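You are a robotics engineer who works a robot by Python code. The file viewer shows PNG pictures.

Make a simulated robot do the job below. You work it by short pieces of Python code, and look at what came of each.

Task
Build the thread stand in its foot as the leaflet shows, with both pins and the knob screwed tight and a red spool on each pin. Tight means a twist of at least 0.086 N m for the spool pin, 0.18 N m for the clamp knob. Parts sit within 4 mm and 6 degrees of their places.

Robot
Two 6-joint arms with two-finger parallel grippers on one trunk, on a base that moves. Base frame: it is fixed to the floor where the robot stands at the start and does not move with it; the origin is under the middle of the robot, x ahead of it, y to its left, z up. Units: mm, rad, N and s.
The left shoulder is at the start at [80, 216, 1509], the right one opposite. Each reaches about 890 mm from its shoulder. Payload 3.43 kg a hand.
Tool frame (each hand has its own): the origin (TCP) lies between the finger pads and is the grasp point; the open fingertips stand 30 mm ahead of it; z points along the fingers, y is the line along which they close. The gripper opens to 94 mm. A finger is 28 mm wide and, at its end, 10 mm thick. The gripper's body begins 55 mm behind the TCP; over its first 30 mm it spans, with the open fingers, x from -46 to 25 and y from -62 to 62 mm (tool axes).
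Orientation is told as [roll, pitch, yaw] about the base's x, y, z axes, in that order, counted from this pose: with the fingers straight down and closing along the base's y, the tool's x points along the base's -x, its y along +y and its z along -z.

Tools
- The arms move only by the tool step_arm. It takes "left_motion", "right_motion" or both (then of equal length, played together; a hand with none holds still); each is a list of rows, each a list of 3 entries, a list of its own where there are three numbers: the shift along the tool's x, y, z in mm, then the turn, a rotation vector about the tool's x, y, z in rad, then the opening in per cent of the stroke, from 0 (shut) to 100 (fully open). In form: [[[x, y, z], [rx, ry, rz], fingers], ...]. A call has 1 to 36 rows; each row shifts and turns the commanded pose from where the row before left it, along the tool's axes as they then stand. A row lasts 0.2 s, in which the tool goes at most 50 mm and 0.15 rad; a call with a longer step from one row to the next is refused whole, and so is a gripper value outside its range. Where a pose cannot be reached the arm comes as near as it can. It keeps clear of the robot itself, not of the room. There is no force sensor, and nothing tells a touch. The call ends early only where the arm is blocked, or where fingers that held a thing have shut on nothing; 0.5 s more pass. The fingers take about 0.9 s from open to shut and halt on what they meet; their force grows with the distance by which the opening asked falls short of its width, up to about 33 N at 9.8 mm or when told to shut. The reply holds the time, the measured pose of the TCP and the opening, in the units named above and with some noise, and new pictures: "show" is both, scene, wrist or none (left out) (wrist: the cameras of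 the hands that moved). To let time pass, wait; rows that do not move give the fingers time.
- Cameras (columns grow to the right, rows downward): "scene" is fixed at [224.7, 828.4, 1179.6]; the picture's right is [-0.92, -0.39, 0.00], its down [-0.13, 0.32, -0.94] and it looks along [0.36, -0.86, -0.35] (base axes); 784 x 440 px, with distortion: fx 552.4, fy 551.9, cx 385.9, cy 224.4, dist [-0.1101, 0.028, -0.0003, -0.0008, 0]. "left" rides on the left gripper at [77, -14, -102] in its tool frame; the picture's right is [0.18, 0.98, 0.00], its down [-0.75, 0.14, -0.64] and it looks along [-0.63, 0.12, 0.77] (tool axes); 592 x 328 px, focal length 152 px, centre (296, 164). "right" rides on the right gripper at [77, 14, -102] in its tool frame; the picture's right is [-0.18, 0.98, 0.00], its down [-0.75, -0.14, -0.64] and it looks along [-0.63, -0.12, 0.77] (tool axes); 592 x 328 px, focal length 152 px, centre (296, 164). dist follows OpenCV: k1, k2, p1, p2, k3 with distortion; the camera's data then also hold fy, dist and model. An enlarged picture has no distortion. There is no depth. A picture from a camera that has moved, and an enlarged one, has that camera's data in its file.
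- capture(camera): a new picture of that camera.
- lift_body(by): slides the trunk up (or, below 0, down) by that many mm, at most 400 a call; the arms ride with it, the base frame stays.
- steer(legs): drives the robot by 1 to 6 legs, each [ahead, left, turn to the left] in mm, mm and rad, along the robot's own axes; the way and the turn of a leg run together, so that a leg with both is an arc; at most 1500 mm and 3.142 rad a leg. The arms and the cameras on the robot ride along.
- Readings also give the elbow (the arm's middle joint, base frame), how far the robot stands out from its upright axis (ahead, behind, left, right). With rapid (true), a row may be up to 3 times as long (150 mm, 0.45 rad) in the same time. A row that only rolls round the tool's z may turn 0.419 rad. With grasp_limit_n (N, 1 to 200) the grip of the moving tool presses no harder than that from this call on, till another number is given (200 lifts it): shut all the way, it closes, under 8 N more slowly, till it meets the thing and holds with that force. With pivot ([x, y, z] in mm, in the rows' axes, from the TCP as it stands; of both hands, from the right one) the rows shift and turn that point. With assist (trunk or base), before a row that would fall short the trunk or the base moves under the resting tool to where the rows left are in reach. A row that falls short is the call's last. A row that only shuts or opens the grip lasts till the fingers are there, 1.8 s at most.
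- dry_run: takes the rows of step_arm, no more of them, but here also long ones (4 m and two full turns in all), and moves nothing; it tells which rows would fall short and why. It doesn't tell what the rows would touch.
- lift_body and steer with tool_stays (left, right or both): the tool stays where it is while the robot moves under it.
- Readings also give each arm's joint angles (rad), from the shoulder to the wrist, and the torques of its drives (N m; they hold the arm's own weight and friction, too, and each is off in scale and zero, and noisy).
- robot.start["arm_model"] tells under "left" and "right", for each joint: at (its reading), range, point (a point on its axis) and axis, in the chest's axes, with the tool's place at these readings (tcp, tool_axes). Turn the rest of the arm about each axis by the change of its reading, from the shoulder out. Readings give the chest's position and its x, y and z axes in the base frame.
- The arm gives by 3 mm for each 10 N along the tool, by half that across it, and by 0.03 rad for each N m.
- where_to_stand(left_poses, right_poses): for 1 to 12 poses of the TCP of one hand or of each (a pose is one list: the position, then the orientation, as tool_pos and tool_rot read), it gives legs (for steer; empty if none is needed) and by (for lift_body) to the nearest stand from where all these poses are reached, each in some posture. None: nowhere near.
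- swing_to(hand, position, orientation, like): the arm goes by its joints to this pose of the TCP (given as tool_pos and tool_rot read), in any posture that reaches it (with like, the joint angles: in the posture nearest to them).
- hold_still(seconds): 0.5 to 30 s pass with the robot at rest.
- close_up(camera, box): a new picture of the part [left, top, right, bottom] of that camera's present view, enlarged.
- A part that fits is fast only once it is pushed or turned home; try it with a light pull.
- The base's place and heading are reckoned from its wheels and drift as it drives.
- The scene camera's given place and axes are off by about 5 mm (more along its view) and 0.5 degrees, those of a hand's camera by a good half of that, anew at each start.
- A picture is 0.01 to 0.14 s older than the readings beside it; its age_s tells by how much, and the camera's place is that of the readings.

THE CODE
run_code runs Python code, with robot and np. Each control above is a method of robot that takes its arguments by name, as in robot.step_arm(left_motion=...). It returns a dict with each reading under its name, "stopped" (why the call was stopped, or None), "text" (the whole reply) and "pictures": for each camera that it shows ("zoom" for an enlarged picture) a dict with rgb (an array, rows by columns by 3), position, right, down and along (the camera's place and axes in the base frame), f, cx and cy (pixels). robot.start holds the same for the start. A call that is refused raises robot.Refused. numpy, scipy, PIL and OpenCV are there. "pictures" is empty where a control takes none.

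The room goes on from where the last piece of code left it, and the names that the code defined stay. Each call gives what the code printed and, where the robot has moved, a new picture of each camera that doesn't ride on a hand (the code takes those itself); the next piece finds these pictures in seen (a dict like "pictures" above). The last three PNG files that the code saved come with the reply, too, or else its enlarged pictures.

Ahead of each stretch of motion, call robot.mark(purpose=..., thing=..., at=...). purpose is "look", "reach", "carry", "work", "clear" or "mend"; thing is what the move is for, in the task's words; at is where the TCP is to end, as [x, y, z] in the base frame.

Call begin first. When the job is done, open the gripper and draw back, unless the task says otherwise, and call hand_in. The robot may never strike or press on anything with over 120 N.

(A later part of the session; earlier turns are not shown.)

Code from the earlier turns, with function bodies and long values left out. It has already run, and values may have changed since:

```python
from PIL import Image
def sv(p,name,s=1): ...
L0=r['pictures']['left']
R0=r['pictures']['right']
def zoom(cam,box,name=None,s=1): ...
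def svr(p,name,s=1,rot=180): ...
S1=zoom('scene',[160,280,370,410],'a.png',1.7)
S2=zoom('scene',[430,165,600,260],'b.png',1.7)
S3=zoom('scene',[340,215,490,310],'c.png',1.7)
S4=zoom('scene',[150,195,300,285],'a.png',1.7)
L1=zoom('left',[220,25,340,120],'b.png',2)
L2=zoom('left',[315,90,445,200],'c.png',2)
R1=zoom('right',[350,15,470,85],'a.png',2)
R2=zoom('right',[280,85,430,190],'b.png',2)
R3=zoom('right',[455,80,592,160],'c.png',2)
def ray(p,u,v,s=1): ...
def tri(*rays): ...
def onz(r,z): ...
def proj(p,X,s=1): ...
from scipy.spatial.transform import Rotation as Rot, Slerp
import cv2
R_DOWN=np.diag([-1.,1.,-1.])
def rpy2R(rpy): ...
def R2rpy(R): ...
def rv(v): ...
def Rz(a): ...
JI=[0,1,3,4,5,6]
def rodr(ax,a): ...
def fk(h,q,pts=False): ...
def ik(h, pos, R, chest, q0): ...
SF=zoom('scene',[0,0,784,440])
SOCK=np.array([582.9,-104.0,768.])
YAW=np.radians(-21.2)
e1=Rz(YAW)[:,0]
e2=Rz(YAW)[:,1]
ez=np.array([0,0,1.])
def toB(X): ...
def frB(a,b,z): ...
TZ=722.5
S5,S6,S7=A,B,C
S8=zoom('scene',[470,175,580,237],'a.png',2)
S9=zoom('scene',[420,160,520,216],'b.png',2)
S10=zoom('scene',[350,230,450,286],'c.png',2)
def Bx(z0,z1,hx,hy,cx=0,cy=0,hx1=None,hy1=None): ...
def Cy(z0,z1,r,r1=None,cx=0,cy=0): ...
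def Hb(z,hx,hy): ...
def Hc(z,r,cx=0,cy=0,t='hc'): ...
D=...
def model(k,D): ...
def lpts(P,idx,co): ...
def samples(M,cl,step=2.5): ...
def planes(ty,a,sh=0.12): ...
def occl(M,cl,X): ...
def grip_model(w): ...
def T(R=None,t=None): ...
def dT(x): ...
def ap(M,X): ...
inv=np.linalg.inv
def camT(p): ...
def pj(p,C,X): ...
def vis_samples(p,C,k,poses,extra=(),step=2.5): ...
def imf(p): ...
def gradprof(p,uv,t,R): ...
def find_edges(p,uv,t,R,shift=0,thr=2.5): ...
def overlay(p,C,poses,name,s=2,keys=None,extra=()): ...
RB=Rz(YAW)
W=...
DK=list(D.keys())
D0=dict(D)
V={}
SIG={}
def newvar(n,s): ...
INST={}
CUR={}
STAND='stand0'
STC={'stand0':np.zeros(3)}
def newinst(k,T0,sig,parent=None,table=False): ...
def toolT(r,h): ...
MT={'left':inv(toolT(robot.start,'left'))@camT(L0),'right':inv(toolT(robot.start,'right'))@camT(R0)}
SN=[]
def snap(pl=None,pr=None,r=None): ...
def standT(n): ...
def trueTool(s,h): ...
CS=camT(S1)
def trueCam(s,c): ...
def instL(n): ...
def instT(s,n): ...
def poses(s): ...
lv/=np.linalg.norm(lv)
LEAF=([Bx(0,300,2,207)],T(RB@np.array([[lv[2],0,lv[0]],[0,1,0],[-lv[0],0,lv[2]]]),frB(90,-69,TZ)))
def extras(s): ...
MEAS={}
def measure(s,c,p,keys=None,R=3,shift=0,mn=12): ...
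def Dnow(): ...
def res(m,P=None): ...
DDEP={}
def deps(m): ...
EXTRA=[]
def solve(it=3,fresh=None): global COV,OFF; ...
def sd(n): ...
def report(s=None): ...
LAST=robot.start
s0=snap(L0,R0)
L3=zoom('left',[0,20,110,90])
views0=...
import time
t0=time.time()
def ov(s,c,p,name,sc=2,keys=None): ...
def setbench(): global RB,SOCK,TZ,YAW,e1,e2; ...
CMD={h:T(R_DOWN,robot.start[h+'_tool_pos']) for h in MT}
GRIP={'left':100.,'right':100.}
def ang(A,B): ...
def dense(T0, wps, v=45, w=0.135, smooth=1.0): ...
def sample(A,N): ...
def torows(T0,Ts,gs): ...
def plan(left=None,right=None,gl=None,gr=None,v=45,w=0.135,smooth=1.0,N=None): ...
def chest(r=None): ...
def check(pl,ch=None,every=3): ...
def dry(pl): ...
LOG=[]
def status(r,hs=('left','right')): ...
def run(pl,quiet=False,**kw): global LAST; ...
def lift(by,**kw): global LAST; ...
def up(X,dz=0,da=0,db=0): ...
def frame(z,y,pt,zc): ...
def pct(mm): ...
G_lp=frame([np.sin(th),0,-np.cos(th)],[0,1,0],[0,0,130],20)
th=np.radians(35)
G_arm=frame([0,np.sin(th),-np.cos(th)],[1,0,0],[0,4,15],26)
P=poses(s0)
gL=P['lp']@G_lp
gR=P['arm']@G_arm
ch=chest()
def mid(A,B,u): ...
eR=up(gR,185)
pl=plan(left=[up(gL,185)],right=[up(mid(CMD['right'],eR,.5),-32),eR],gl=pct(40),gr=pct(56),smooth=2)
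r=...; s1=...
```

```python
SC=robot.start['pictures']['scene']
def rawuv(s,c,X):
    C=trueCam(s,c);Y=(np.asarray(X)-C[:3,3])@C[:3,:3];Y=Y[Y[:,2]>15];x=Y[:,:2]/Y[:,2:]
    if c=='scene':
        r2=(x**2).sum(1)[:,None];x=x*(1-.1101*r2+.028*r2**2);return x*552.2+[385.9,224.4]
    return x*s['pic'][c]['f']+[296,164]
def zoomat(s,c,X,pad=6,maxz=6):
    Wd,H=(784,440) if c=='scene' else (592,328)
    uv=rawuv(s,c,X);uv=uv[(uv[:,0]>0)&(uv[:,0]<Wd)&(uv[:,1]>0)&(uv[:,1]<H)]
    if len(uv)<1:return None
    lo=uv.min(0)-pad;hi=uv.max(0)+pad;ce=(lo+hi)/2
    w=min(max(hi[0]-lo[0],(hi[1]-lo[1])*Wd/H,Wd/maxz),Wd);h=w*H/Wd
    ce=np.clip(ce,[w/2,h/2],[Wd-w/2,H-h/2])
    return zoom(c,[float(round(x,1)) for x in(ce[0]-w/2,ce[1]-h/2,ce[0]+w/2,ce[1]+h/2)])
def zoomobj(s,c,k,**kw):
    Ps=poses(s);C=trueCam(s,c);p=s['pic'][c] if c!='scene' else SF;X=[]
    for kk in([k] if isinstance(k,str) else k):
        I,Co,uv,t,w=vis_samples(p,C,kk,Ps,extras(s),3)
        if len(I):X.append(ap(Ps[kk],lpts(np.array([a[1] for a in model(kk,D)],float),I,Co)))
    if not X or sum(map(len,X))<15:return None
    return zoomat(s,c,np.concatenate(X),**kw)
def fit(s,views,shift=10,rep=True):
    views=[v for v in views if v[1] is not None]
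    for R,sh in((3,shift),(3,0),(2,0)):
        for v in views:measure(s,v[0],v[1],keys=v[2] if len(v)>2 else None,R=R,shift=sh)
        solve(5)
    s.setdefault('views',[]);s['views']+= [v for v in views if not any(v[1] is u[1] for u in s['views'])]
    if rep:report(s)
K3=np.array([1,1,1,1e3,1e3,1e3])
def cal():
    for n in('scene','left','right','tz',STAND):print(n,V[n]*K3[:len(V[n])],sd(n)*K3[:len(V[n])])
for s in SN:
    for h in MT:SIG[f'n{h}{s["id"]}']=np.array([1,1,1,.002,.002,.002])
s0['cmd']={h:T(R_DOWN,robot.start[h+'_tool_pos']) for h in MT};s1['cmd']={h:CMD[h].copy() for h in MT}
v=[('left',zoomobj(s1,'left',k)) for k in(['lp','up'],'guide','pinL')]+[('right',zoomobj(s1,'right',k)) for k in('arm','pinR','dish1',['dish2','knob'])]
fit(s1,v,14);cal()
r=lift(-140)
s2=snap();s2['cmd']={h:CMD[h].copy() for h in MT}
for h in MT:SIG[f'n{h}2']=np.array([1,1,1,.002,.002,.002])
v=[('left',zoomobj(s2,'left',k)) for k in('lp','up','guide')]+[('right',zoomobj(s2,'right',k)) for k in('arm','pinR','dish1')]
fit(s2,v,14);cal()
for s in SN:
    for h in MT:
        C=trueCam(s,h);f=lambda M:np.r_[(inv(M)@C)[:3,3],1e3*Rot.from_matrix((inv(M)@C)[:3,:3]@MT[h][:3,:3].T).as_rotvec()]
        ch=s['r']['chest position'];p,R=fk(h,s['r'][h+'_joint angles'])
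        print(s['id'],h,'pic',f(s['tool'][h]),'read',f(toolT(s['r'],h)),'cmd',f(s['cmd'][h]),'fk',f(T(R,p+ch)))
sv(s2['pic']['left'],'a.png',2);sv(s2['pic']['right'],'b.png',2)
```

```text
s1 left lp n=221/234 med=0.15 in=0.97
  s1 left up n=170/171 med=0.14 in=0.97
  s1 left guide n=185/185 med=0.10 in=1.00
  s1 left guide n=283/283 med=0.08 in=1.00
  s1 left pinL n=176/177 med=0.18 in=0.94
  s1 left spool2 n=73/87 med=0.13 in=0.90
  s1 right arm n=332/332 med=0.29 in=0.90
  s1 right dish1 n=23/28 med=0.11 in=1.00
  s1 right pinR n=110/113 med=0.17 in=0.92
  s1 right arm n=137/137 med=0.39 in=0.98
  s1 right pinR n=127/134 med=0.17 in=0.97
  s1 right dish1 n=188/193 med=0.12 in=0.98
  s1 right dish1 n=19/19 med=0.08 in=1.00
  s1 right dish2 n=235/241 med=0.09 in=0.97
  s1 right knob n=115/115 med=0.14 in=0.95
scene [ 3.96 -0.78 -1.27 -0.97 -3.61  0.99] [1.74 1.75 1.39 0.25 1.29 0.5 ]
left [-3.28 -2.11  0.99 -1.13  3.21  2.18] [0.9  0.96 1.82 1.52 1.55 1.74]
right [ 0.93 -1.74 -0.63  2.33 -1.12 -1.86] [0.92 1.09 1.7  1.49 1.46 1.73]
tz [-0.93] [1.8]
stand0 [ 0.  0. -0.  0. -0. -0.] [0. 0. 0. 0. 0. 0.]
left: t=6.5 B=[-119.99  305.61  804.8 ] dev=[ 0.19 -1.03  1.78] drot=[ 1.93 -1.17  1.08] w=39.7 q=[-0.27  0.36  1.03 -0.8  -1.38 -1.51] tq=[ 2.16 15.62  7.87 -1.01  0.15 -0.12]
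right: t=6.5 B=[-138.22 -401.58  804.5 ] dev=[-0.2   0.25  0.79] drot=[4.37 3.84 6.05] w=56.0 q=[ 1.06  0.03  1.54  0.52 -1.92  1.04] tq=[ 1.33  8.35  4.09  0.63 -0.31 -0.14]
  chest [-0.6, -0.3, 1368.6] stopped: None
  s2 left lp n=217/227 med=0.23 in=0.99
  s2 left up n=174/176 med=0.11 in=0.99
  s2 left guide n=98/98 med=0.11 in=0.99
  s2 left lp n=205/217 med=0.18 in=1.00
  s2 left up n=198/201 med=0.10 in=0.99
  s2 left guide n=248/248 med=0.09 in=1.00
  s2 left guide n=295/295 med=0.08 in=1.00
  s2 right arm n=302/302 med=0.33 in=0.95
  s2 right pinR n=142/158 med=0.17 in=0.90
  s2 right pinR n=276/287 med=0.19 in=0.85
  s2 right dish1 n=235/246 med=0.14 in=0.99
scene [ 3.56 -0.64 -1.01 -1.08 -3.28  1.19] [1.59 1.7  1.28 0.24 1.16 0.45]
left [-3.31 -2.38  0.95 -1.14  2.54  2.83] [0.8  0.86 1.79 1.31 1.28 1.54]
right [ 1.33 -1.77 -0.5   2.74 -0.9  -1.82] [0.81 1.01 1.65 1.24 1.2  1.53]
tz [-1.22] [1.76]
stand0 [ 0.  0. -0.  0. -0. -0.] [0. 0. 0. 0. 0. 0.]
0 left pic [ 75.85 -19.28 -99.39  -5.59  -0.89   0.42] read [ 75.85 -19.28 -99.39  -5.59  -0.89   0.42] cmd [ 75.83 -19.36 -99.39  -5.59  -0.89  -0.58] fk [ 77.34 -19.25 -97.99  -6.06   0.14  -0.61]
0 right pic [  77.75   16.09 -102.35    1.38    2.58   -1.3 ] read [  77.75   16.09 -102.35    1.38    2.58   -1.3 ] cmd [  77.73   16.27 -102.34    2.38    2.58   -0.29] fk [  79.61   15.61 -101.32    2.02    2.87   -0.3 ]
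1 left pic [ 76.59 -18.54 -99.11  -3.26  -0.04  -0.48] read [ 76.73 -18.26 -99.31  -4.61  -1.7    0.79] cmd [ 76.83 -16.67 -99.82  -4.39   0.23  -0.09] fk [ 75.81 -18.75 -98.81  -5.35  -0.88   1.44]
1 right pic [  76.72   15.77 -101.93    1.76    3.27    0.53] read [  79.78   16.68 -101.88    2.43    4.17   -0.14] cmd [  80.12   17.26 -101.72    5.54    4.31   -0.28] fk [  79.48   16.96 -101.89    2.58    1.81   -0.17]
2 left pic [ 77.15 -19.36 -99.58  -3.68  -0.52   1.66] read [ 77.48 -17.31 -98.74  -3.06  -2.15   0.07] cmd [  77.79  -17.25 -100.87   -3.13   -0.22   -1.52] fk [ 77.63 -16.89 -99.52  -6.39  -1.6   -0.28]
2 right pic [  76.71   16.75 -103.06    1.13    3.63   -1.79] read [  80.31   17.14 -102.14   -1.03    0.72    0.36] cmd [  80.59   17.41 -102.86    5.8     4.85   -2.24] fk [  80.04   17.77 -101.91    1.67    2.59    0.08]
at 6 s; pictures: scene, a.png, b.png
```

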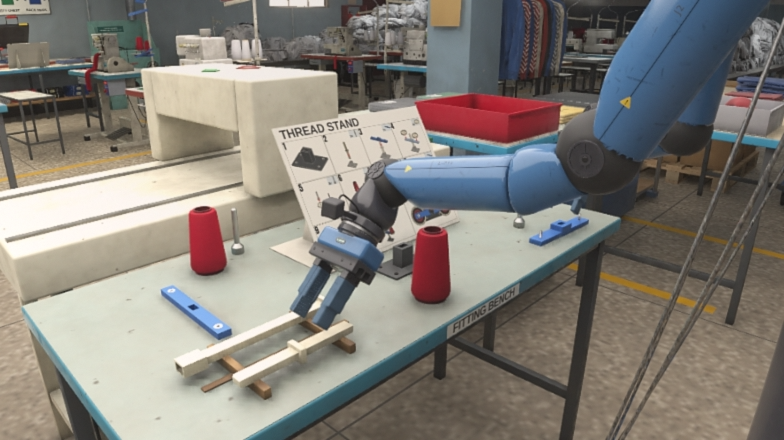

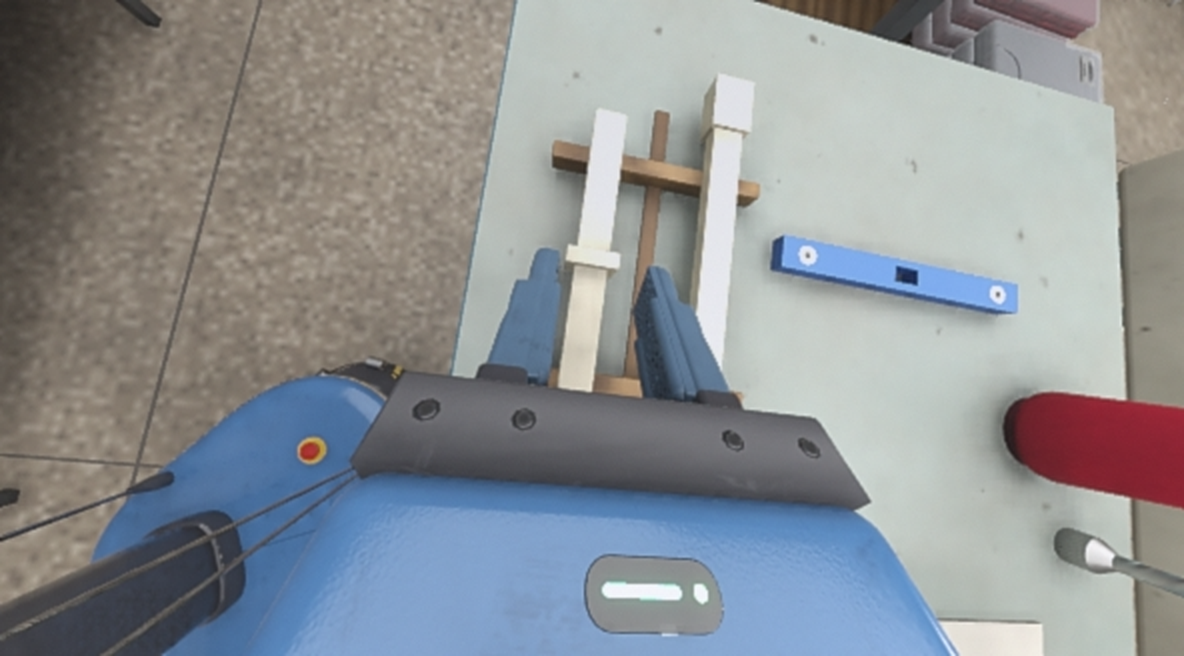

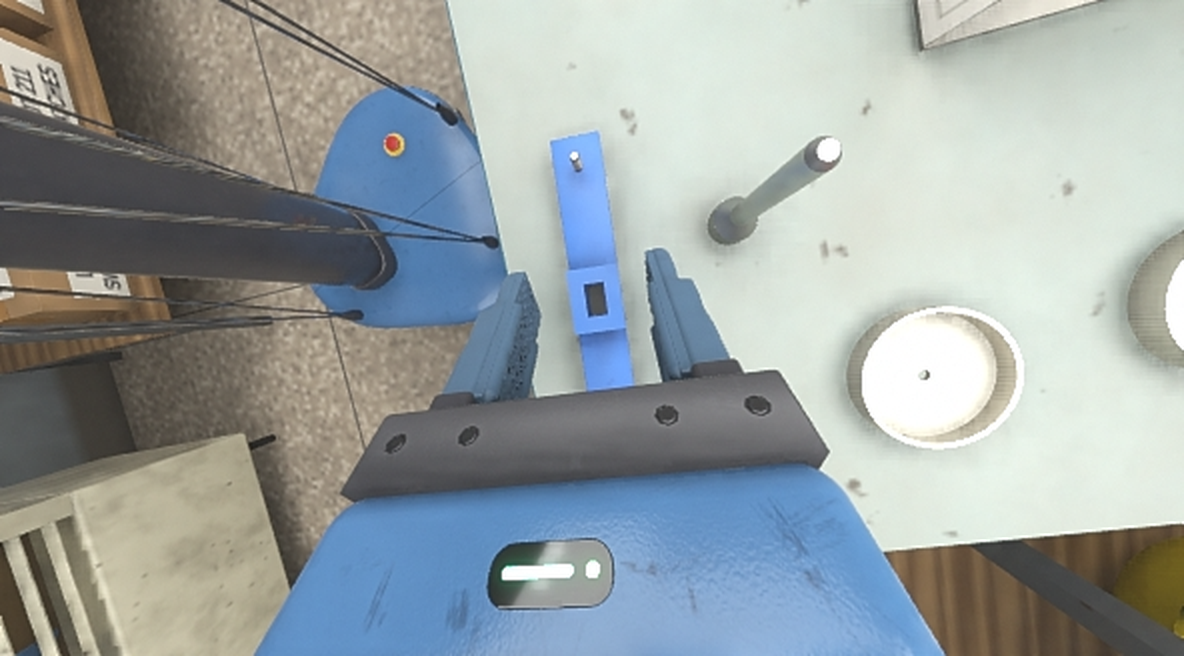

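```python
def avgT(Ts): return T(Rot.from_matrix([X[:3,:3] for X in Ts]).mean().as_matrix(),np.mean([X[:3,3] for X in Ts],0))
NS=np.array([.45,.45,.45,.0012,.0012,.0012])
for h,y in(('left',-14),('right',14)):
    M=avgT([inv(toolT(s['r'],h))@camT(s['pic'][h]) for s in SN]);print(h,M[:3,3]);M[:3,3]=[77,y,-102];MT[h]=M
def retool(s):
    for h in MT:s['tool'][h]=avgT([camT(s['pic'][h])@inv(MT[h]),toolT(s['r'],h)]);SIG[f'n{h}{s["id"]}']=NS.copy()
for s in SN:retool(s)
_snap=snap
def snap():
    s=_snap();retool(s);s['cmd']={h:CMD[h].copy() for h in MT};return s
def resolve():
    # wide loss first, so that a shifted start still converges
    solve(25)
resolve();cal()
print(np.median([np.median(abs(res(m))) for m in MEAS.values()]),max(np.median(abs(res(m))) for m in MEAS.values()))
def devs(s,h):
    X=trueTool(s,h);c=standT(s['stand'])@s['cmd'][h];return np.r_[RB.T@(X[:3,3]-c[:3,3]),1e3*RB.T@Rot.from_matrix(X[:3,:3]@c[:3,:3].T).as_rotvec()]
for s in SN:print(s['id'],devs(s,'left'),devs(s,'right'))
def fingers_ov(s,h,c,name,sc=2):
    X=trueTool(s,h);w=s['w'][h]/2
    pts=np.array([[x,sy*y,z] for x in(-14,14) for sy in(1,-1) for y in(w,w+10) for z in(-10,30)])
    p=zoomat(s,c,ap(X,pts));im=cv2.resize(p['rgb'],None,fx=sc,fy=sc,interpolation=cv2.INTER_CUBIC)
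    for i,a in enumerate(pts):
        for b in pts[:i]:
            if (a!=b).sum()==1 and a[1]*b[1]>0:
                for u in pj(p,trueCam(s,c),ap(X,np.linspace(a,b,15)))[0]:cv2.circle(im,(int(u[0]*sc),int(u[1]*sc)),1,(0,255,0),-1)
    Image.fromarray(im).save(name);return p
fingers_ov(s2,'left','scene','a.png');fingers_ov(s2,'left','left','b.png');fingers_ov(s2,'right','right','c.png')
for k,o in {'anchorFL':[(s1['pic']['left'],243,455,2),(s1['pic']['right'],480,147,2),(s2['pic']['right'],449,115,2),(s2['pic']['left'],165,481,2)]}.items():print(k,tri(*[ray(*a) for a in o]))
```

```text
left [  76.08  -14.65 -101.49]
right [  77.84   14.95 -102.89]
scene [ 3.9  -0.12 -1.33 -1.05 -3.24  1.25] [1.2  1.63 0.86 0.23 0.75 0.3 ]
left [-4.08 -2.58  1.68 -1.29  2.71  3.02] [0.52 0.63 1.72 0.95 0.88 0.95]
right [ 1.44 -1.96 -0.91  2.83 -0.98 -1.88] [0.55 0.83 1.55 0.87 0.76 0.95]
tz [-1.68] [1.69]
stand0 [ 0.  0.  0.  0.  0. -0.] [0. 0. 0. 0. 0. 0.]
0.16323503126257077 0.394812527351243
0 [ 0.92 -0.51 -0.16  0.77  0.76  0.95] [ 0.35  0.43  0.57 -1.42 -0.37 -0.07]
1 [ 1.09 -0.48 -0.    1.68 -0.39  0.28] [0.56 0.92 0.68 1.91 3.76 2.58]
2 [ 0.48 -0.61  1.28  1.69 -0.81  2.11] [0.79 0.63 1.85 2.73 2.76 4.44]
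anchorFL (array([166.07,  99.9 , 455.35]), array([137.63, 118.52, 128.06, 109.67]))
at 6 s; pictures: a.png, b.png, c.png
```

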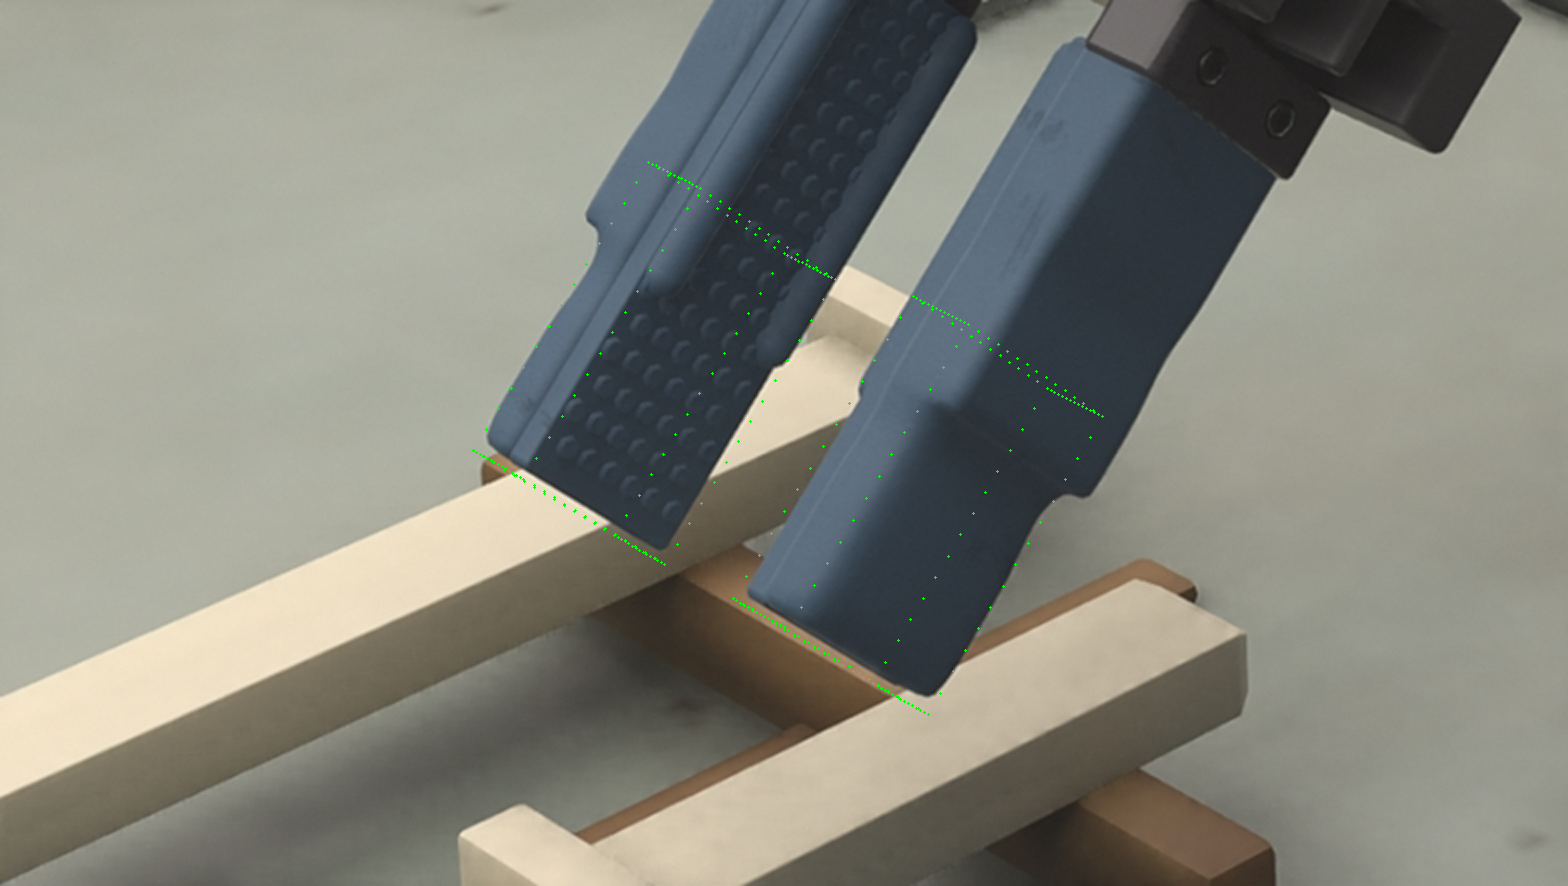

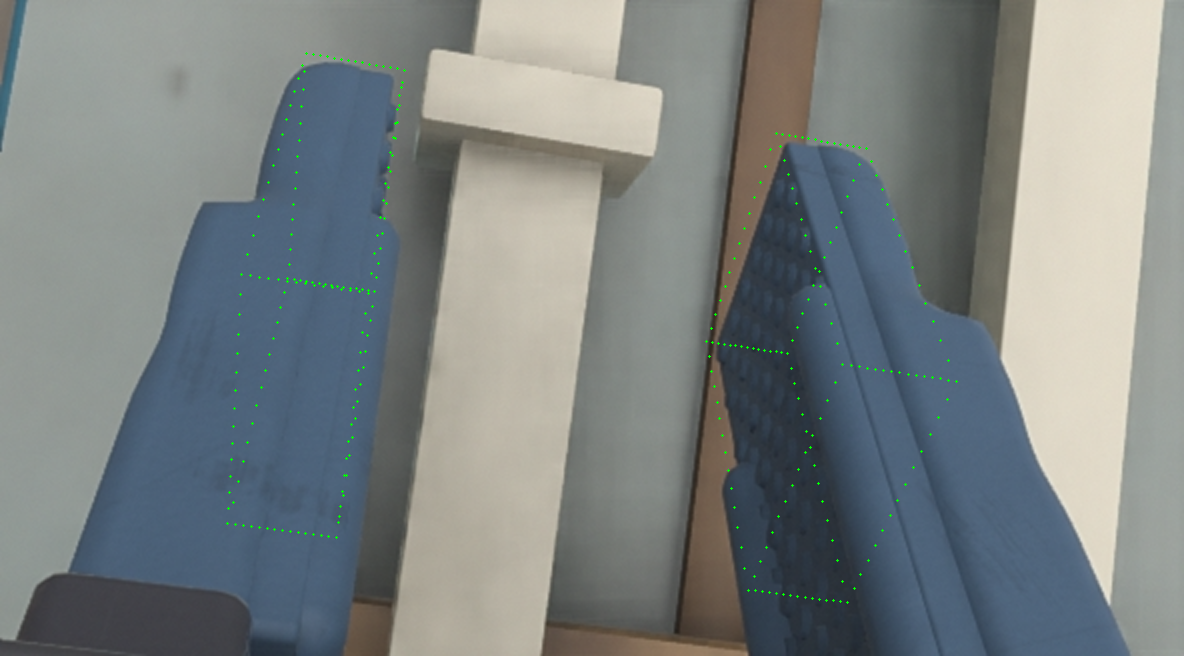

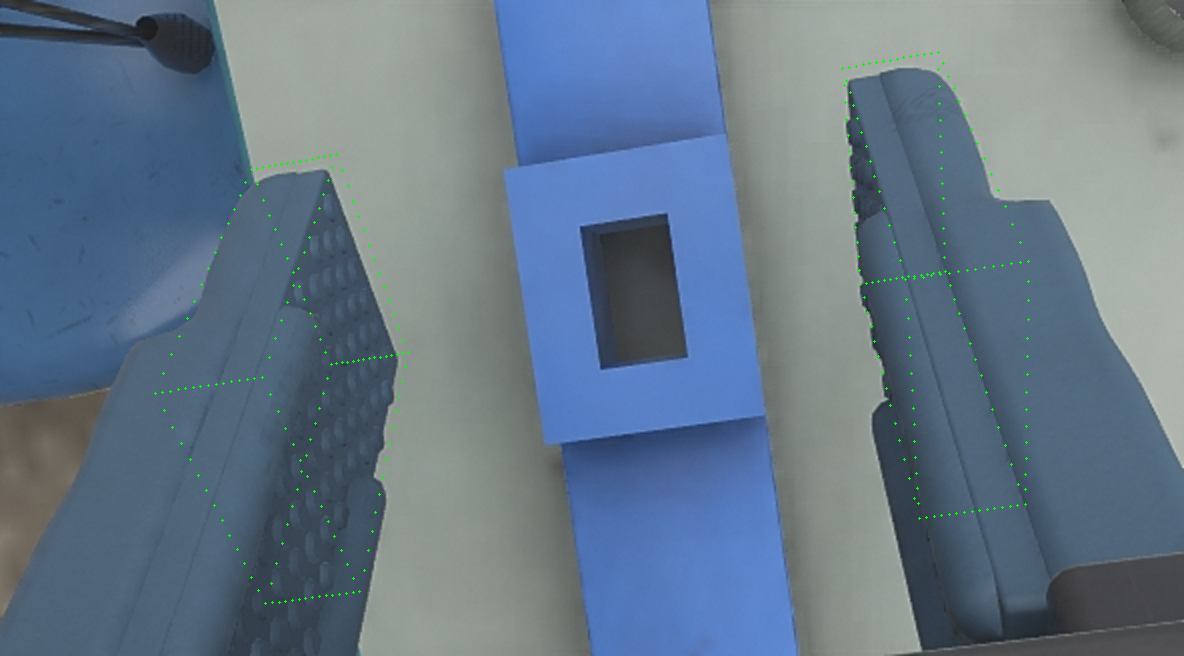

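```python
pa=fingers_ov(s2,'left','scene','a.png');pb=fingers_ov(s2,'left','left','b.png');pc=fingers_ov(s2,'right','right','c.png')
newvar('fing',[.7,.7,.4])
def addfinger(s,h,c,p,L):
    def fn():
        f=V['fing'];X=ap(trueTool(s,h),[[sx*(13.5+f[0]),sy*(s['w'][h]/2+.8+f[1]),29.7+f[2]] for sx,sy,u,v in L])
        return ((pj(p,trueCam(s,c),X)[0]-np.array([[u/2,v/2] for _,_,u,v in L]))/1.0).ravel()
    EXTRA.append((list({'fing',c,f'n{h}{s["id"]}',s['stand']}),fn))
addfinger(s2,'left','scene',pa,[(1,1,527,468),(-1,1,664,550),(1,-1,747,595)])
addfinger(s2,'left','left',pb,[(1,1,789,143),(-1,1,719,345),(1,-1,394,74)])
addfinger(s2,'right','right',pc,[(1,-1,328,170),(-1,-1,398,360),(1,1,849,80)])
solve(20);cal();print(V['fing'],[fn() for _,fn in EXTRA])
setbench()
for s in SN:print(s['id'],devs(s,'left'),devs(s,'right'))
def tocmd(s,h,X):
    # command that brings the true tool to X, using the deviation seen in snapshot s
    Tt=trueTool(s,h);c=s['cmd'][h];S=standT(s['stand'])[:3,:3]
    return T(c[:3,:3]@Tt[:3,:3].T@X[:3,:3],c[:3,3]+S.T@(X[:3,3]-Tt[:3,3]))
P=poses(s2);gL=tocmd(s2,'left',P['lp']@G_lp);gR=tocmd(s2,'right',P['arm']@G_arm)
print(TZ,gL[:3,3]-CMD['left'][:3,3],gR[:3,3]-CMD['right'][:3,3],ang(gL,CMD['left']),ang(gR,CMD['right']))
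for k,o in {'anchorFL':[(s1['pic']['right'],480,147,2),(s2['pic']['right'],449,115,2)],'anchorFR':[(s1['pic']['right'],514,252,2),(s2['pic']['right'],491,242,2)]}.items():print(k,tri(*[ray(*a) for a in o]))
pl=plan(left=[gL],right=[gR],v=15);dry(pl)
import os
for f in('a.png','b.png','c.png'):os.remove(f)
```

```text
scene [ 3.54  0.43 -1.16 -1.07 -3.18  1.27] [0.68 0.5  0.7  0.23 0.59 0.27]
left [-4.18 -2.77  2.38 -0.92  2.88  2.99] [0.17 0.28 0.39 0.91 0.85 0.86]
right [ 1.66 -2.71 -0.61  2.69 -1.1  -1.71] [0.17 0.28 0.47 0.86 0.75 0.85]
tz [-2.2] [0.44]
stand0 [ 0. -0.  0.  0. -0. -0.] [0. 0. 0. 0. 0. 0.]
[ 0.03  0.15 -0.31] [array([-0.33,  0.07, -0.76,  0.38, -0.65, -1.04]), array([-1.27, -0.19, -0.62, -0.26, -0.01,  1.03]), array([-0.69, -0.6 , -0.51, -0.1 ,  1.21, -0.21])]
0 [ 0.81 -0.29 -0.01  0.91  0.58  0.8 ] [ 0.69  0.72  0.65 -1.41 -0.53  0.01]
1 [ 1.19 -0.52  0.05  1.53 -0.49  0.18] [0.34 0.72 0.53 1.85 3.76 2.68]
2 [ 0.6  -0.67  1.32  1.95 -1.03  2.01] [0.56 0.4  1.69 2.72 2.73 4.5 ]
720.3572055084298 [ -1.54   0.01 -48.16] [ -1.74  -0.09 -48.79] 0.003630293673804289 0.005909898038130582
anchorFL (array([225.92, 100.75, 289.49]), array([0.98, 0.98]))
anchorFR (array([ 153.1 , -170.01,  299.75]), array([0.09, 0.09]))
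every row is in reach
at 6 s; pictures: scene, 068_zoom.png, 069_zoom.png, 070_zoom.png
```

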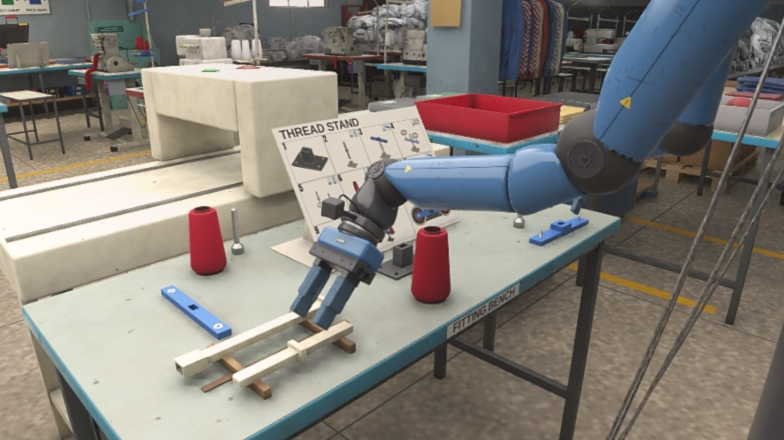

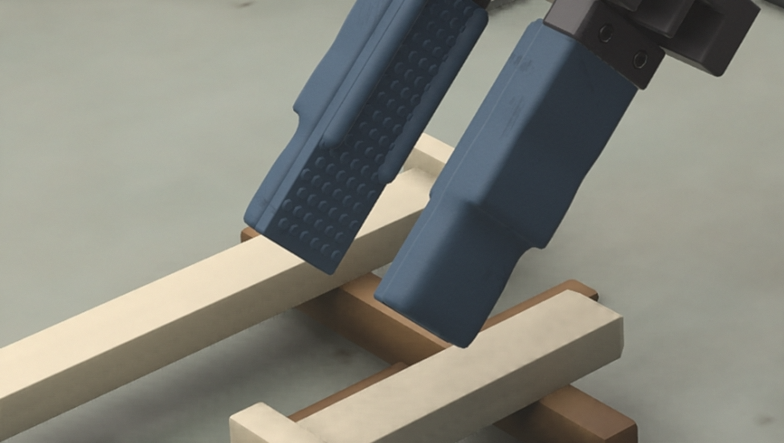

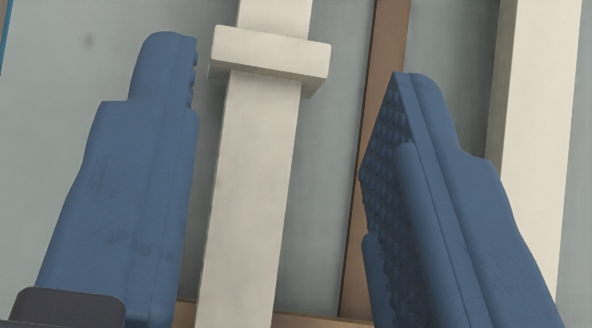

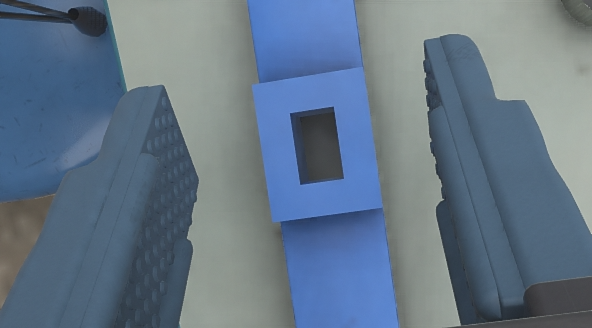

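```python
def addgrip(pl,**g):
    for h in pl:
        Ts,gs=pl[h];pl[h]=(Ts+[Ts[-1]],gs+[g.get(h,gs[-1])])
    return pl
def cat(a,fn):
    # append a plan that starts where plan a ends
    sv_=dict(CMD),dict(GRIP)
    for h in a:CMD[h]=a[h][0][-1];GRIP[h]=a[h][1][-1]
    b=fn();CMD.update(sv_[0]);GRIP.update(sv_[1])
    na=len(next(iter(a.values()))[0]);nb=len(next(iter(b.values()))[0]);o={}
    for h in set(a)|set(b):
        A=a.get(h,([CMD[h]]*na,[GRIP[h]]*na));B=b.get(h,([A[0][-1]]*nb,[A[1][-1]]*nb));o[h]=(A[0]+B[0],A[1]+B[1])
    return o
robot.mark(purpose='reach',thing='lower post (left hand) and spool arm (right hand)',at=gL[:3,3].tolist())
r=run(addgrip(pl,left=0,right=0))
HS=[1.5,1.5,1.5,.02,.02,.02]
newinst('lp',inv(G_lp),HS,'left');newinst('arm',inv(G_arm),HS,'right')
s3=snap()
v=[('left',zoomobj(s3,'left',k)) for k in('lp','guide')]+[('right',zoomobj(s3,'right',k)) for k in('arm','dish1')]+[('scene',zoomobj(s3,'scene',k)) for k in('lp','arm')]
fit(s3,v,8);print(devs(s3,'left'),devs(s3,'right'))
for k in('lp','arm'):print(k,V[CUR[k]]*K3)
ov(s3,'left',v[0][1],'a.png');ov(s3,'scene',v[4][1],'b.png');ov(s3,'right',v[2][1],'c.png')
```

```text
left: t=8.7 B=[-120.26  306.6   756.2 ] dev=[ 0.76 -0.17  1.34] drot=[-1.04  5.08  4.03] w=23.4 q=[-0.27  0.44  0.74 -0.84 -1.24 -1.36] tq=[ 2.03 15.46  7.69 -0.89 -0.11 -0.15]
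right: t=8.7 B=[-137.83 -399.73  754.5 ] dev=[ 0.28  2.14 -0.41] drot=[-0.23  1.26 -0.49] w=31.7 q=[ 1.06  0.05  1.36  0.49 -1.77  0.96] tq=[ 1.07  8.6   3.21  0.52 -0.26 -0.1 ]
  chest [-0.4, -0.3, 1368.6] stopped: None
  s3 left lp n=191/192 med=0.18 in=0.89
  s3 left up n=218/219 med=0.11 in=0.98
  s3 left guide n=109/109 med=0.10 in=0.99
  s3 left guide n=295/295 med=0.04 in=1.00
  s3 right arm n=215/216 med=0.27 in=0.96
  s3 right pinR n=103/119 med=0.24 in=0.94
  s3 right dish1 n=222/238 med=0.12 in=0.99
  s3 scene lp n=426/459 med=0.08 in=0.97
  s3 scene up n=221/222 med=0.04 in=1.00
  s3 scene guide n=31/31 med=0.06 in=1.00
  s3 scene arm n=322/333 med=0.16 in=0.94
  s3 scene pinR n=105/146 med=0.29 in=0.92
[ 1.28 -0.53  1.4  -1.46  4.63  4.76] [1.02 1.03 0.5  0.94 2.06 0.55]
lp [ 0.28 -0.65 -0.17 -2.73  3.14 -8.76]
arm [ 0.41 -0.18 -0.99  1.68  2.53 -4.23]
at 9 s; pictures: scene, a.png, b.png, c.png
```

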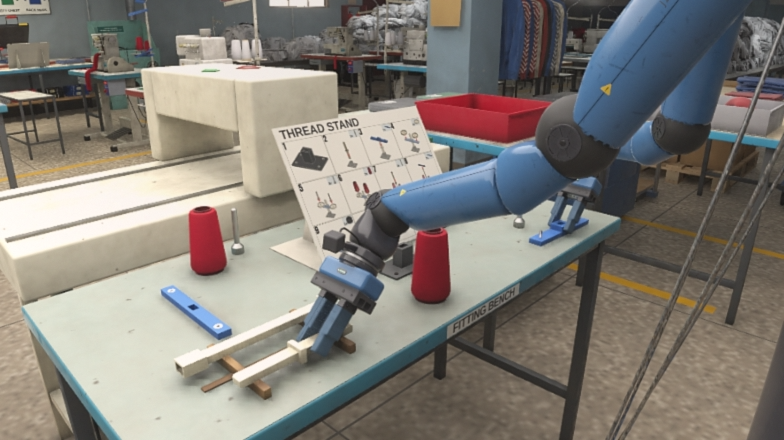

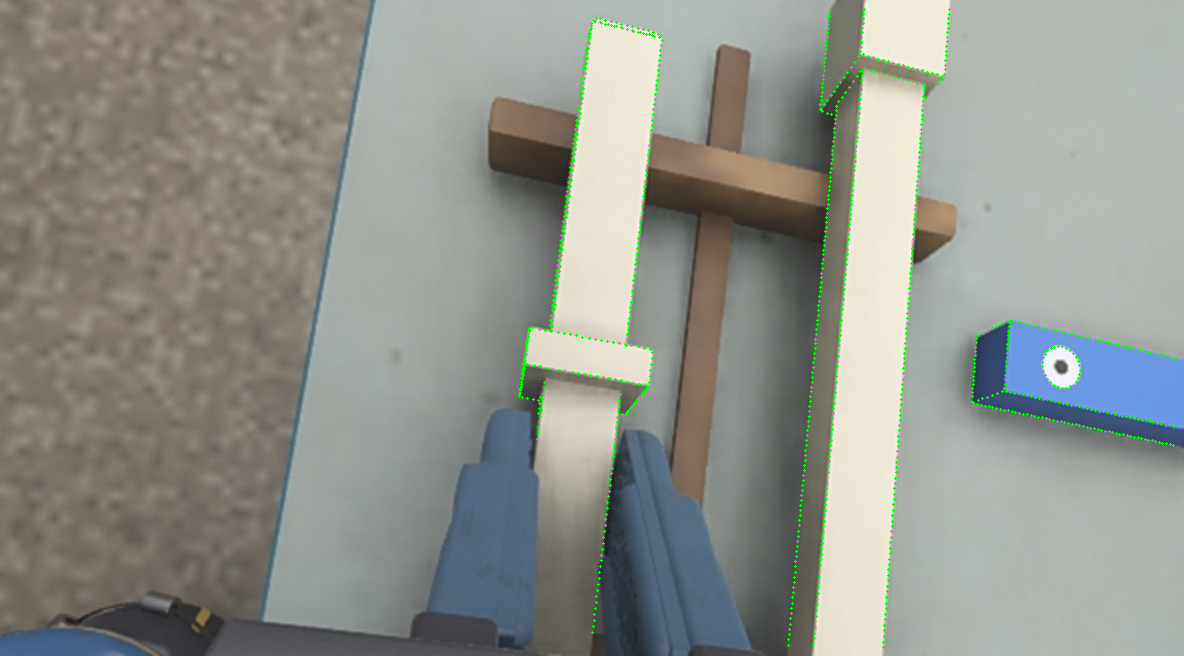

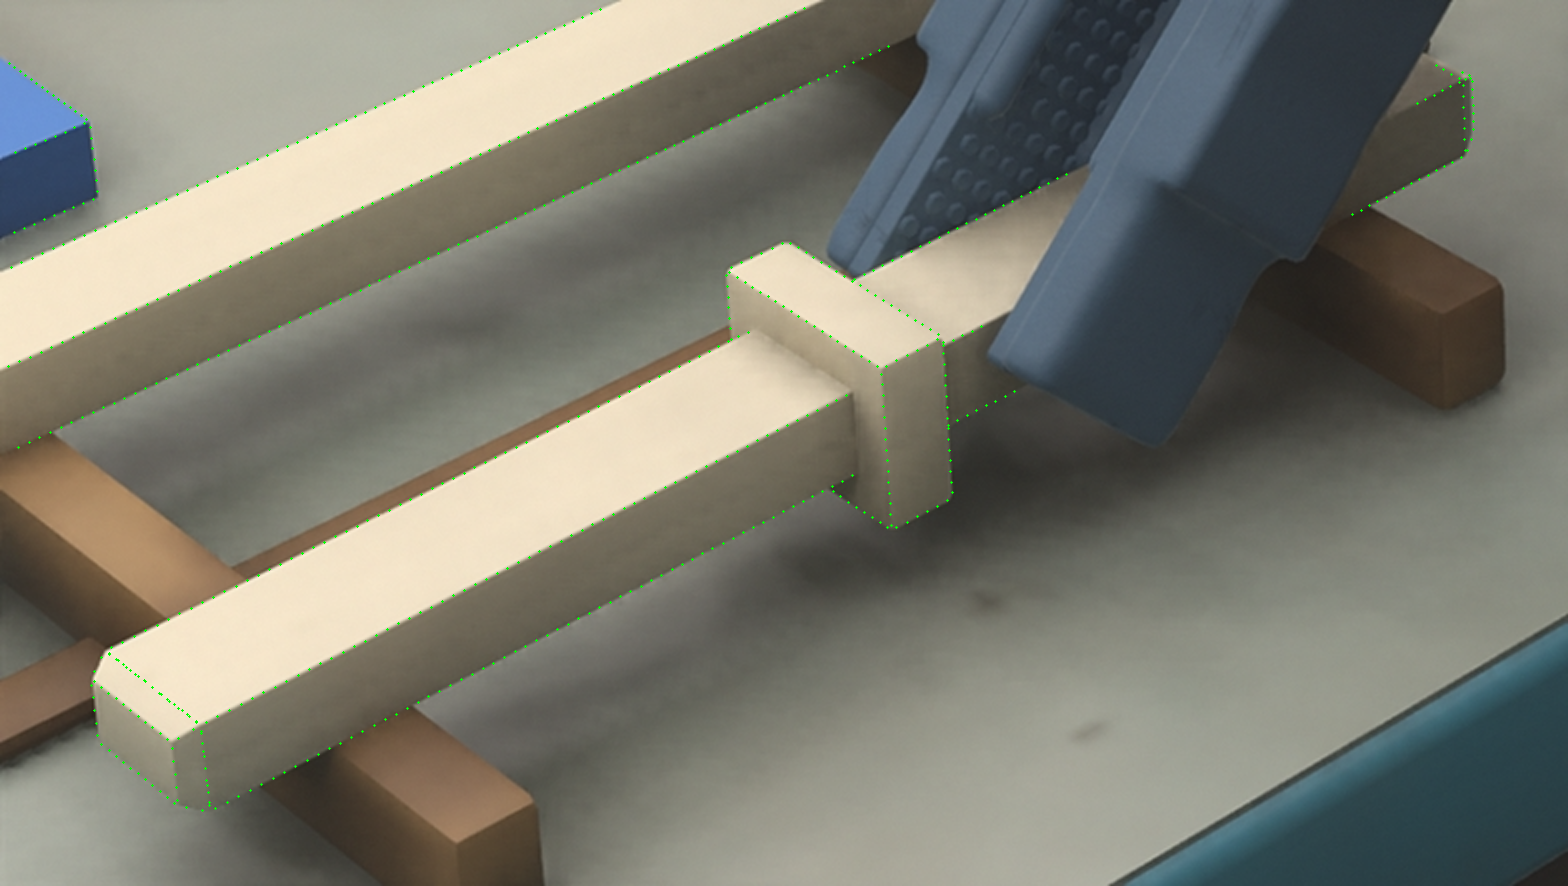

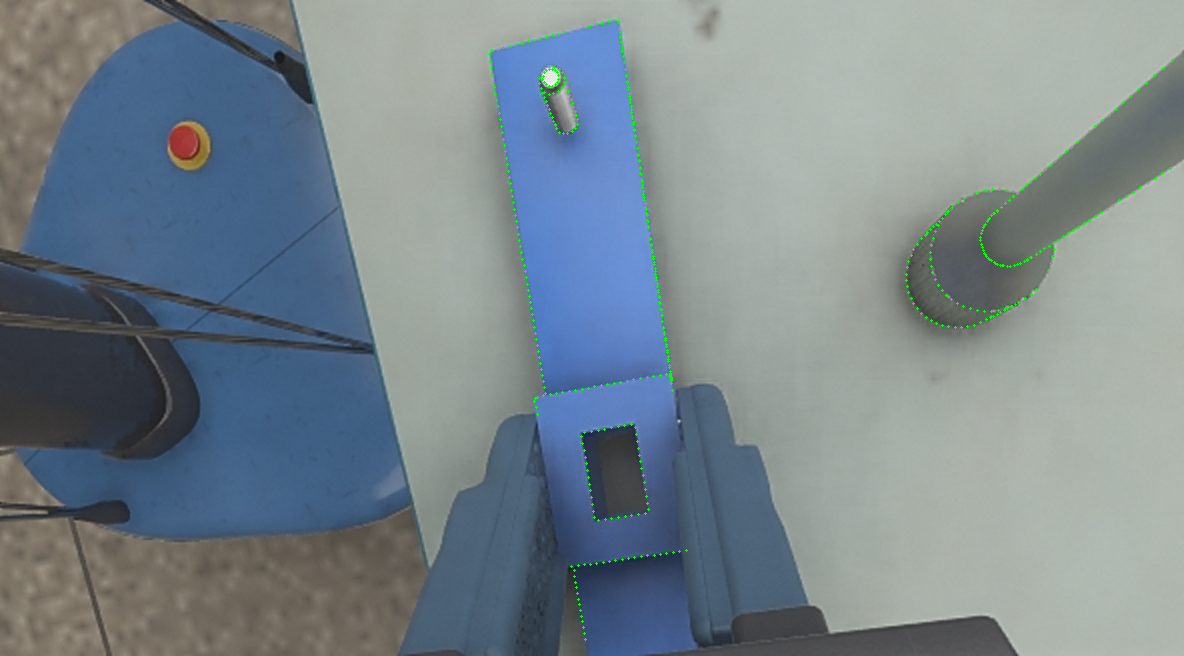

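```python
def tray(s,c,p,u,v,sc=2):
    C=trueCam(s,c);d=C[:3,:3]@[(u/sc-p['cx'])/p['f'],(v/sc-p['cy'])/p['f'],1];return C[:3,3].copy(),d/np.linalg.norm(d)
iT=inv(trueTool(s2,'left'))
for a,b in(((660,290),(808,288)),((768,363),(736,468))):
    X,e=tri(tray(s2,'scene',pa,*a),tray(s2,'left',pb,*b));print(ap(iT,X),e)
L=instL(CUR['lp'])
for x in(-14,-11,-8):
    for z in(4,6,8):print(x,z,ap(inv(L),[x,10,z]),ap(inv(instL(CUR['arm'])),[x,16,z]))
p=zoom('left',[265,115,335,175],'a.png',2);p=zoom('right',[260,115,335,175],'b.png',2)
```

```text
[12.14 19.05  3.55] [0.41 0.41]
[-10.39  18.95   3.76] [0.14 0.14]
-14 4 [ -1.49  10.02 151.33] [ 16.12 -19.86  23.98]
-14 6 [ -0.07  10.01 149.92] [ 16.12 -18.72  22.34]
-14 8 [  1.35  10.01 148.51] [ 16.13 -17.58  20.7 ]
-11 4 [ -3.6   10.05 149.2 ] [ 16.13 -17.4   25.69]
-11 6 [ -2.19  10.04 147.79] [ 16.14 -16.26  24.05]
-11 8 [ -0.77  10.04 146.38] [ 16.14 -15.12  22.41]
-8 4 [ -5.72  10.07 147.07] [ 16.15 -14.94  27.41]
-8 6 [ -4.3   10.07 145.66] [ 16.15 -13.8   25.77]
-8 8 [ -2.88  10.06 144.25] [ 16.15 -12.66  24.13]
at 9 s; pictures: a.png, b.png
```

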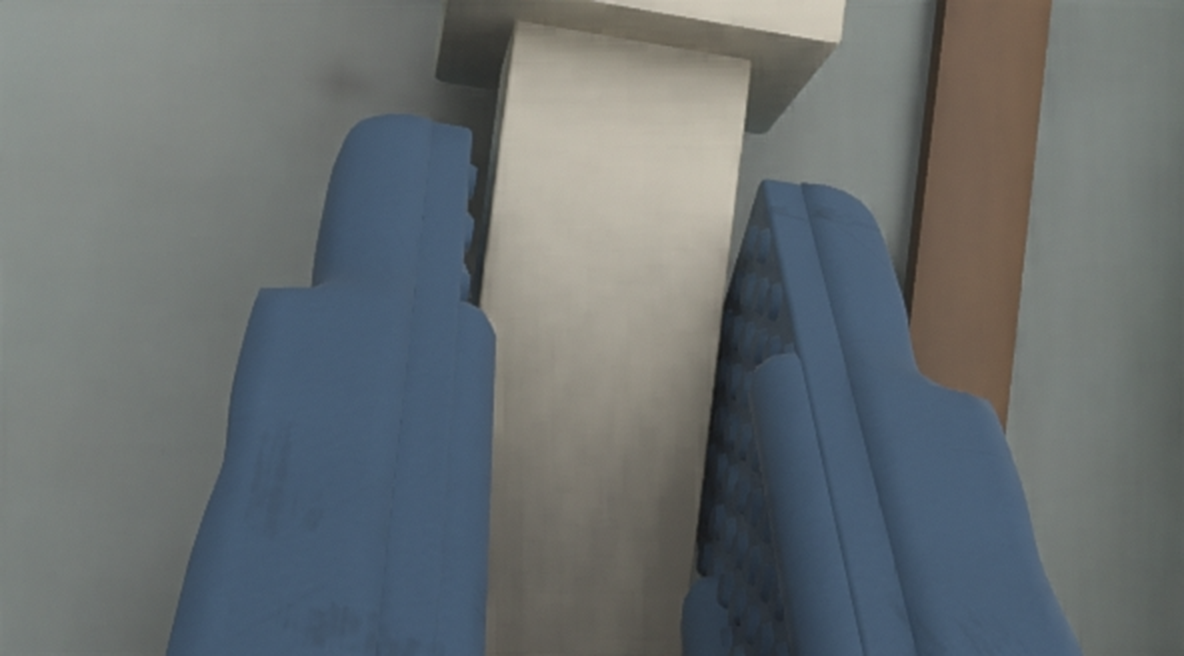

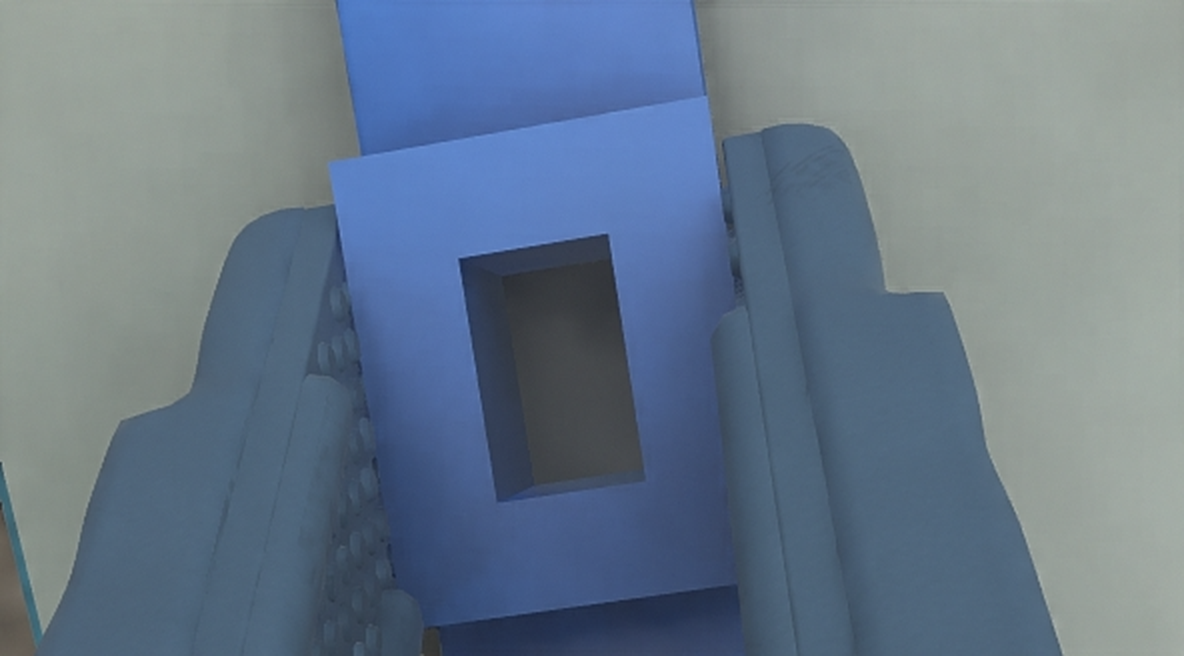

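```python
def gripplan(**g): return {h:([CMD[h]],[x]) for h,x in g.items()}
g2=up(CMD['left'],5.5,0,2)
robot.mark(purpose='mend',thing='lower post',at=g2[:3,3].tolist())
r=run({'left':([CMD['left'],g2,g2,g2],[pct(29),pct(29),pct(29),0])})
newinst('lp',inv(T(t=[-5.5,0,-2])@G_lp),HS,'left')
s4=snap()
v=[('left',zoomobj(s4,'left',k)) for k in('lp',)]+[('scene',zoomobj(s4,'scene',k)) for k in('lp',)]
fit(s4,v,8);print(devs(s4,'left'));print(V[CUR['lp']]*K3)
ov(s4,'scene',v[1][1],'a.png')
# plan the carry
F=instL(CUR['foot']);Lh=instL(CUR['lp'])
def hold(h,k,O): return O@inv(instL(CUR[k]))
def cmdof(X): return inv(standT(STAND))@X
pre=hold('left','lp',up(F,45.6+10))
w1=up(CMD['left'],70);w3=up(pre,60)
w2=mid(w1,w3,.62);w2[:3,3]=frB(-30,150,985)
pl=plan(left=[(w1,30),w2,w3,(pre,25)],smooth=2)
check(pl,every=2);dry(pl)
for X in pl['left'][0]:print(toB(ap(X@Lh,[0,0,0])).round(),toB(ap(X,[85,-14,-110])).round())
```

```text
left: t=10.6 B=[-119.66  308.66  761.2 ] dev=[ 1.35 -0.11  0.84] drot=[ 5.95 -1.29  5.68] w=19.4 q=[-0.27  0.43  0.78 -0.84 -1.25 -1.37] tq=[ 1.89 15.63  7.21 -0.87  0.01 -0.06]
  chest [-0.6, -0.3, 1368.6] stopped: None
  s4 left lp n=163/163 med=0.23 in=0.84
  s4 left up n=215/217 med=0.10 in=0.98
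  s4 left guide n=104/104 med=0.09 in=0.99
  s4 scene lp n=423/457 med=0.10 in=0.97
  s4 scene up n=228/228 med=0.16 in=0.99
  s4 scene guide n=36/36 med=0.11 in=1.00
[ 1.1  -0.44  0.47  5.35 -1.59  5.  ]
[ 0.38 -0.4  -0.24  1.03 -3.03 -3.16]
left 24 rows
  0 tcp [-121.  309.  765.] q [-0.27  0.41  0.82 -0.83 -1.26 -1.4 ] err 0.0 elb [-407.  133. 1051.] wr [-121.  164.  910.]
  2 tcp [-121.  308.  802.] q [-0.27  0.35  1.03 -0.79 -1.37 -1.51] err 0.0 elb [-425.  131. 1042.] wr [-121.  164.  948.]
  4 tcp [-111.  292.  846.] q [-0.28  0.34  1.23 -0.7  -1.5  -1.53] err 0.0 elb [-428.  129. 1040.] wr [-112.  159. 1002.]
  6 tcp [-93. 260. 878.] q [-0.3   0.37  1.34 -0.55 -1.61 -1.39] err 0.0 elb [-420.  127. 1044.] wr [-101.  152. 1051.]
  8 tcp [-75. 228. 909.] q [-0.31  0.39  1.44 -0.41 -1.69 -1.21] err 0.0 elb [-411.  125. 1048.] wr [ -95.  145. 1095.]
  10 tcp [-56. 196. 940.] q [-0.33  0.42  1.52 -0.29 -1.73 -1.  ] err 0.0 elb [-404.  123. 1052.] wr [ -95.  137. 1133.]
  12 tcp [-39. 164. 970.] q [-0.35  0.43  1.6  -0.18 -1.72 -0.77] err 0.0 elb [-399.  119. 1055.] wr [ -98.  126. 1162.]
  14 tcp [-28. 122. 983.] q [-0.4   0.4   1.67 -0.11 -1.65 -0.51] err 0.0 elb [-409.  110. 1049.] wr [-112.  102. 1169.]
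  16 tcp [-24.  73. 981.] q [-0.48  0.34  1.72 -0.09 -1.5  -0.22] err 0.0 elb [-430.   98. 1039.] wr [-134.   66. 1155.]
  18 tcp [-21.  25. 978.] q [-0.58  0.28  1.73 -0.14 -1.32  0.08] err 0.0 elb [-450.   86. 1031.] wr [-154.   24. 1134.]
  20 tcp [-19.   1. 952.] q [-0.64  0.25  1.67 -0.2  -1.16  0.26] err 0.0 elb [-464.   82. 1026.] wr [-163.    1. 1098.]
  22 tcp [-19.   0. 922.] q [-0.64  0.23  1.59 -0.21 -1.07  0.29] err 0.0 elb [-469.   83. 1024.] wr [-163.   -0. 1067.]
  23 tcp [-19.   0. 918.] q [-0.64  0.23  1.58 -0.22 -1.06  0.3 ] err 0.0 elb [-470.   83. 1024.] wr [-163.   -0. 1064.]
every row is in reach
[-121.  451.  745.] [-135.  291.  903.]
[-121.  451.  759.] [-135.  291.  917.]
[-121.  450.  782.] [-135.  291.  940.]
[-121.  444.  802.] [-135.  289.  964.]
[-121.  431.  815.] [-135.  284.  983.]
[-119.  412.  820.] [-136.  276.  998.]
[-117.  391.  824.] [-137.  267. 1010.]
[-113.  369.  828.] [-139.  257. 1021.]
[-107.  345.  832.] [-140.  246. 1031.]
[-100.  320.  837.] [-141.  234. 1040.]
[-92. 295. 842.] [-142.  220. 1048.]
[-82. 268. 848.] [-143.  205. 1054.]
[-71. 241. 853.] [-143.  188. 1059.]
[-61. 210. 855.] [-145.  167. 1059.]
[-52. 176. 852.] [-148.  142. 1052.]
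[-43. 140. 847.] [-152.  113. 1041.]
[-34. 104. 842.] [-155.   83. 1029.]
[-23.  69. 838.] [-157.   51. 1018.]
[-13.  35. 835.] [-158.   20. 1006.]
[ -5.  13. 826.] [-157.   -1.  990.]
[ -1.   2. 810.] [-157.  -12.  971.]
[ -0.   0. 791.] [-157.  -14.  952.]
[ -0.   0. 780.] [-157.  -14.  940.]
[ -0.   0. 776.] [-157.  -14.  936.]
at 11 s; pictures: scene, a.png
```

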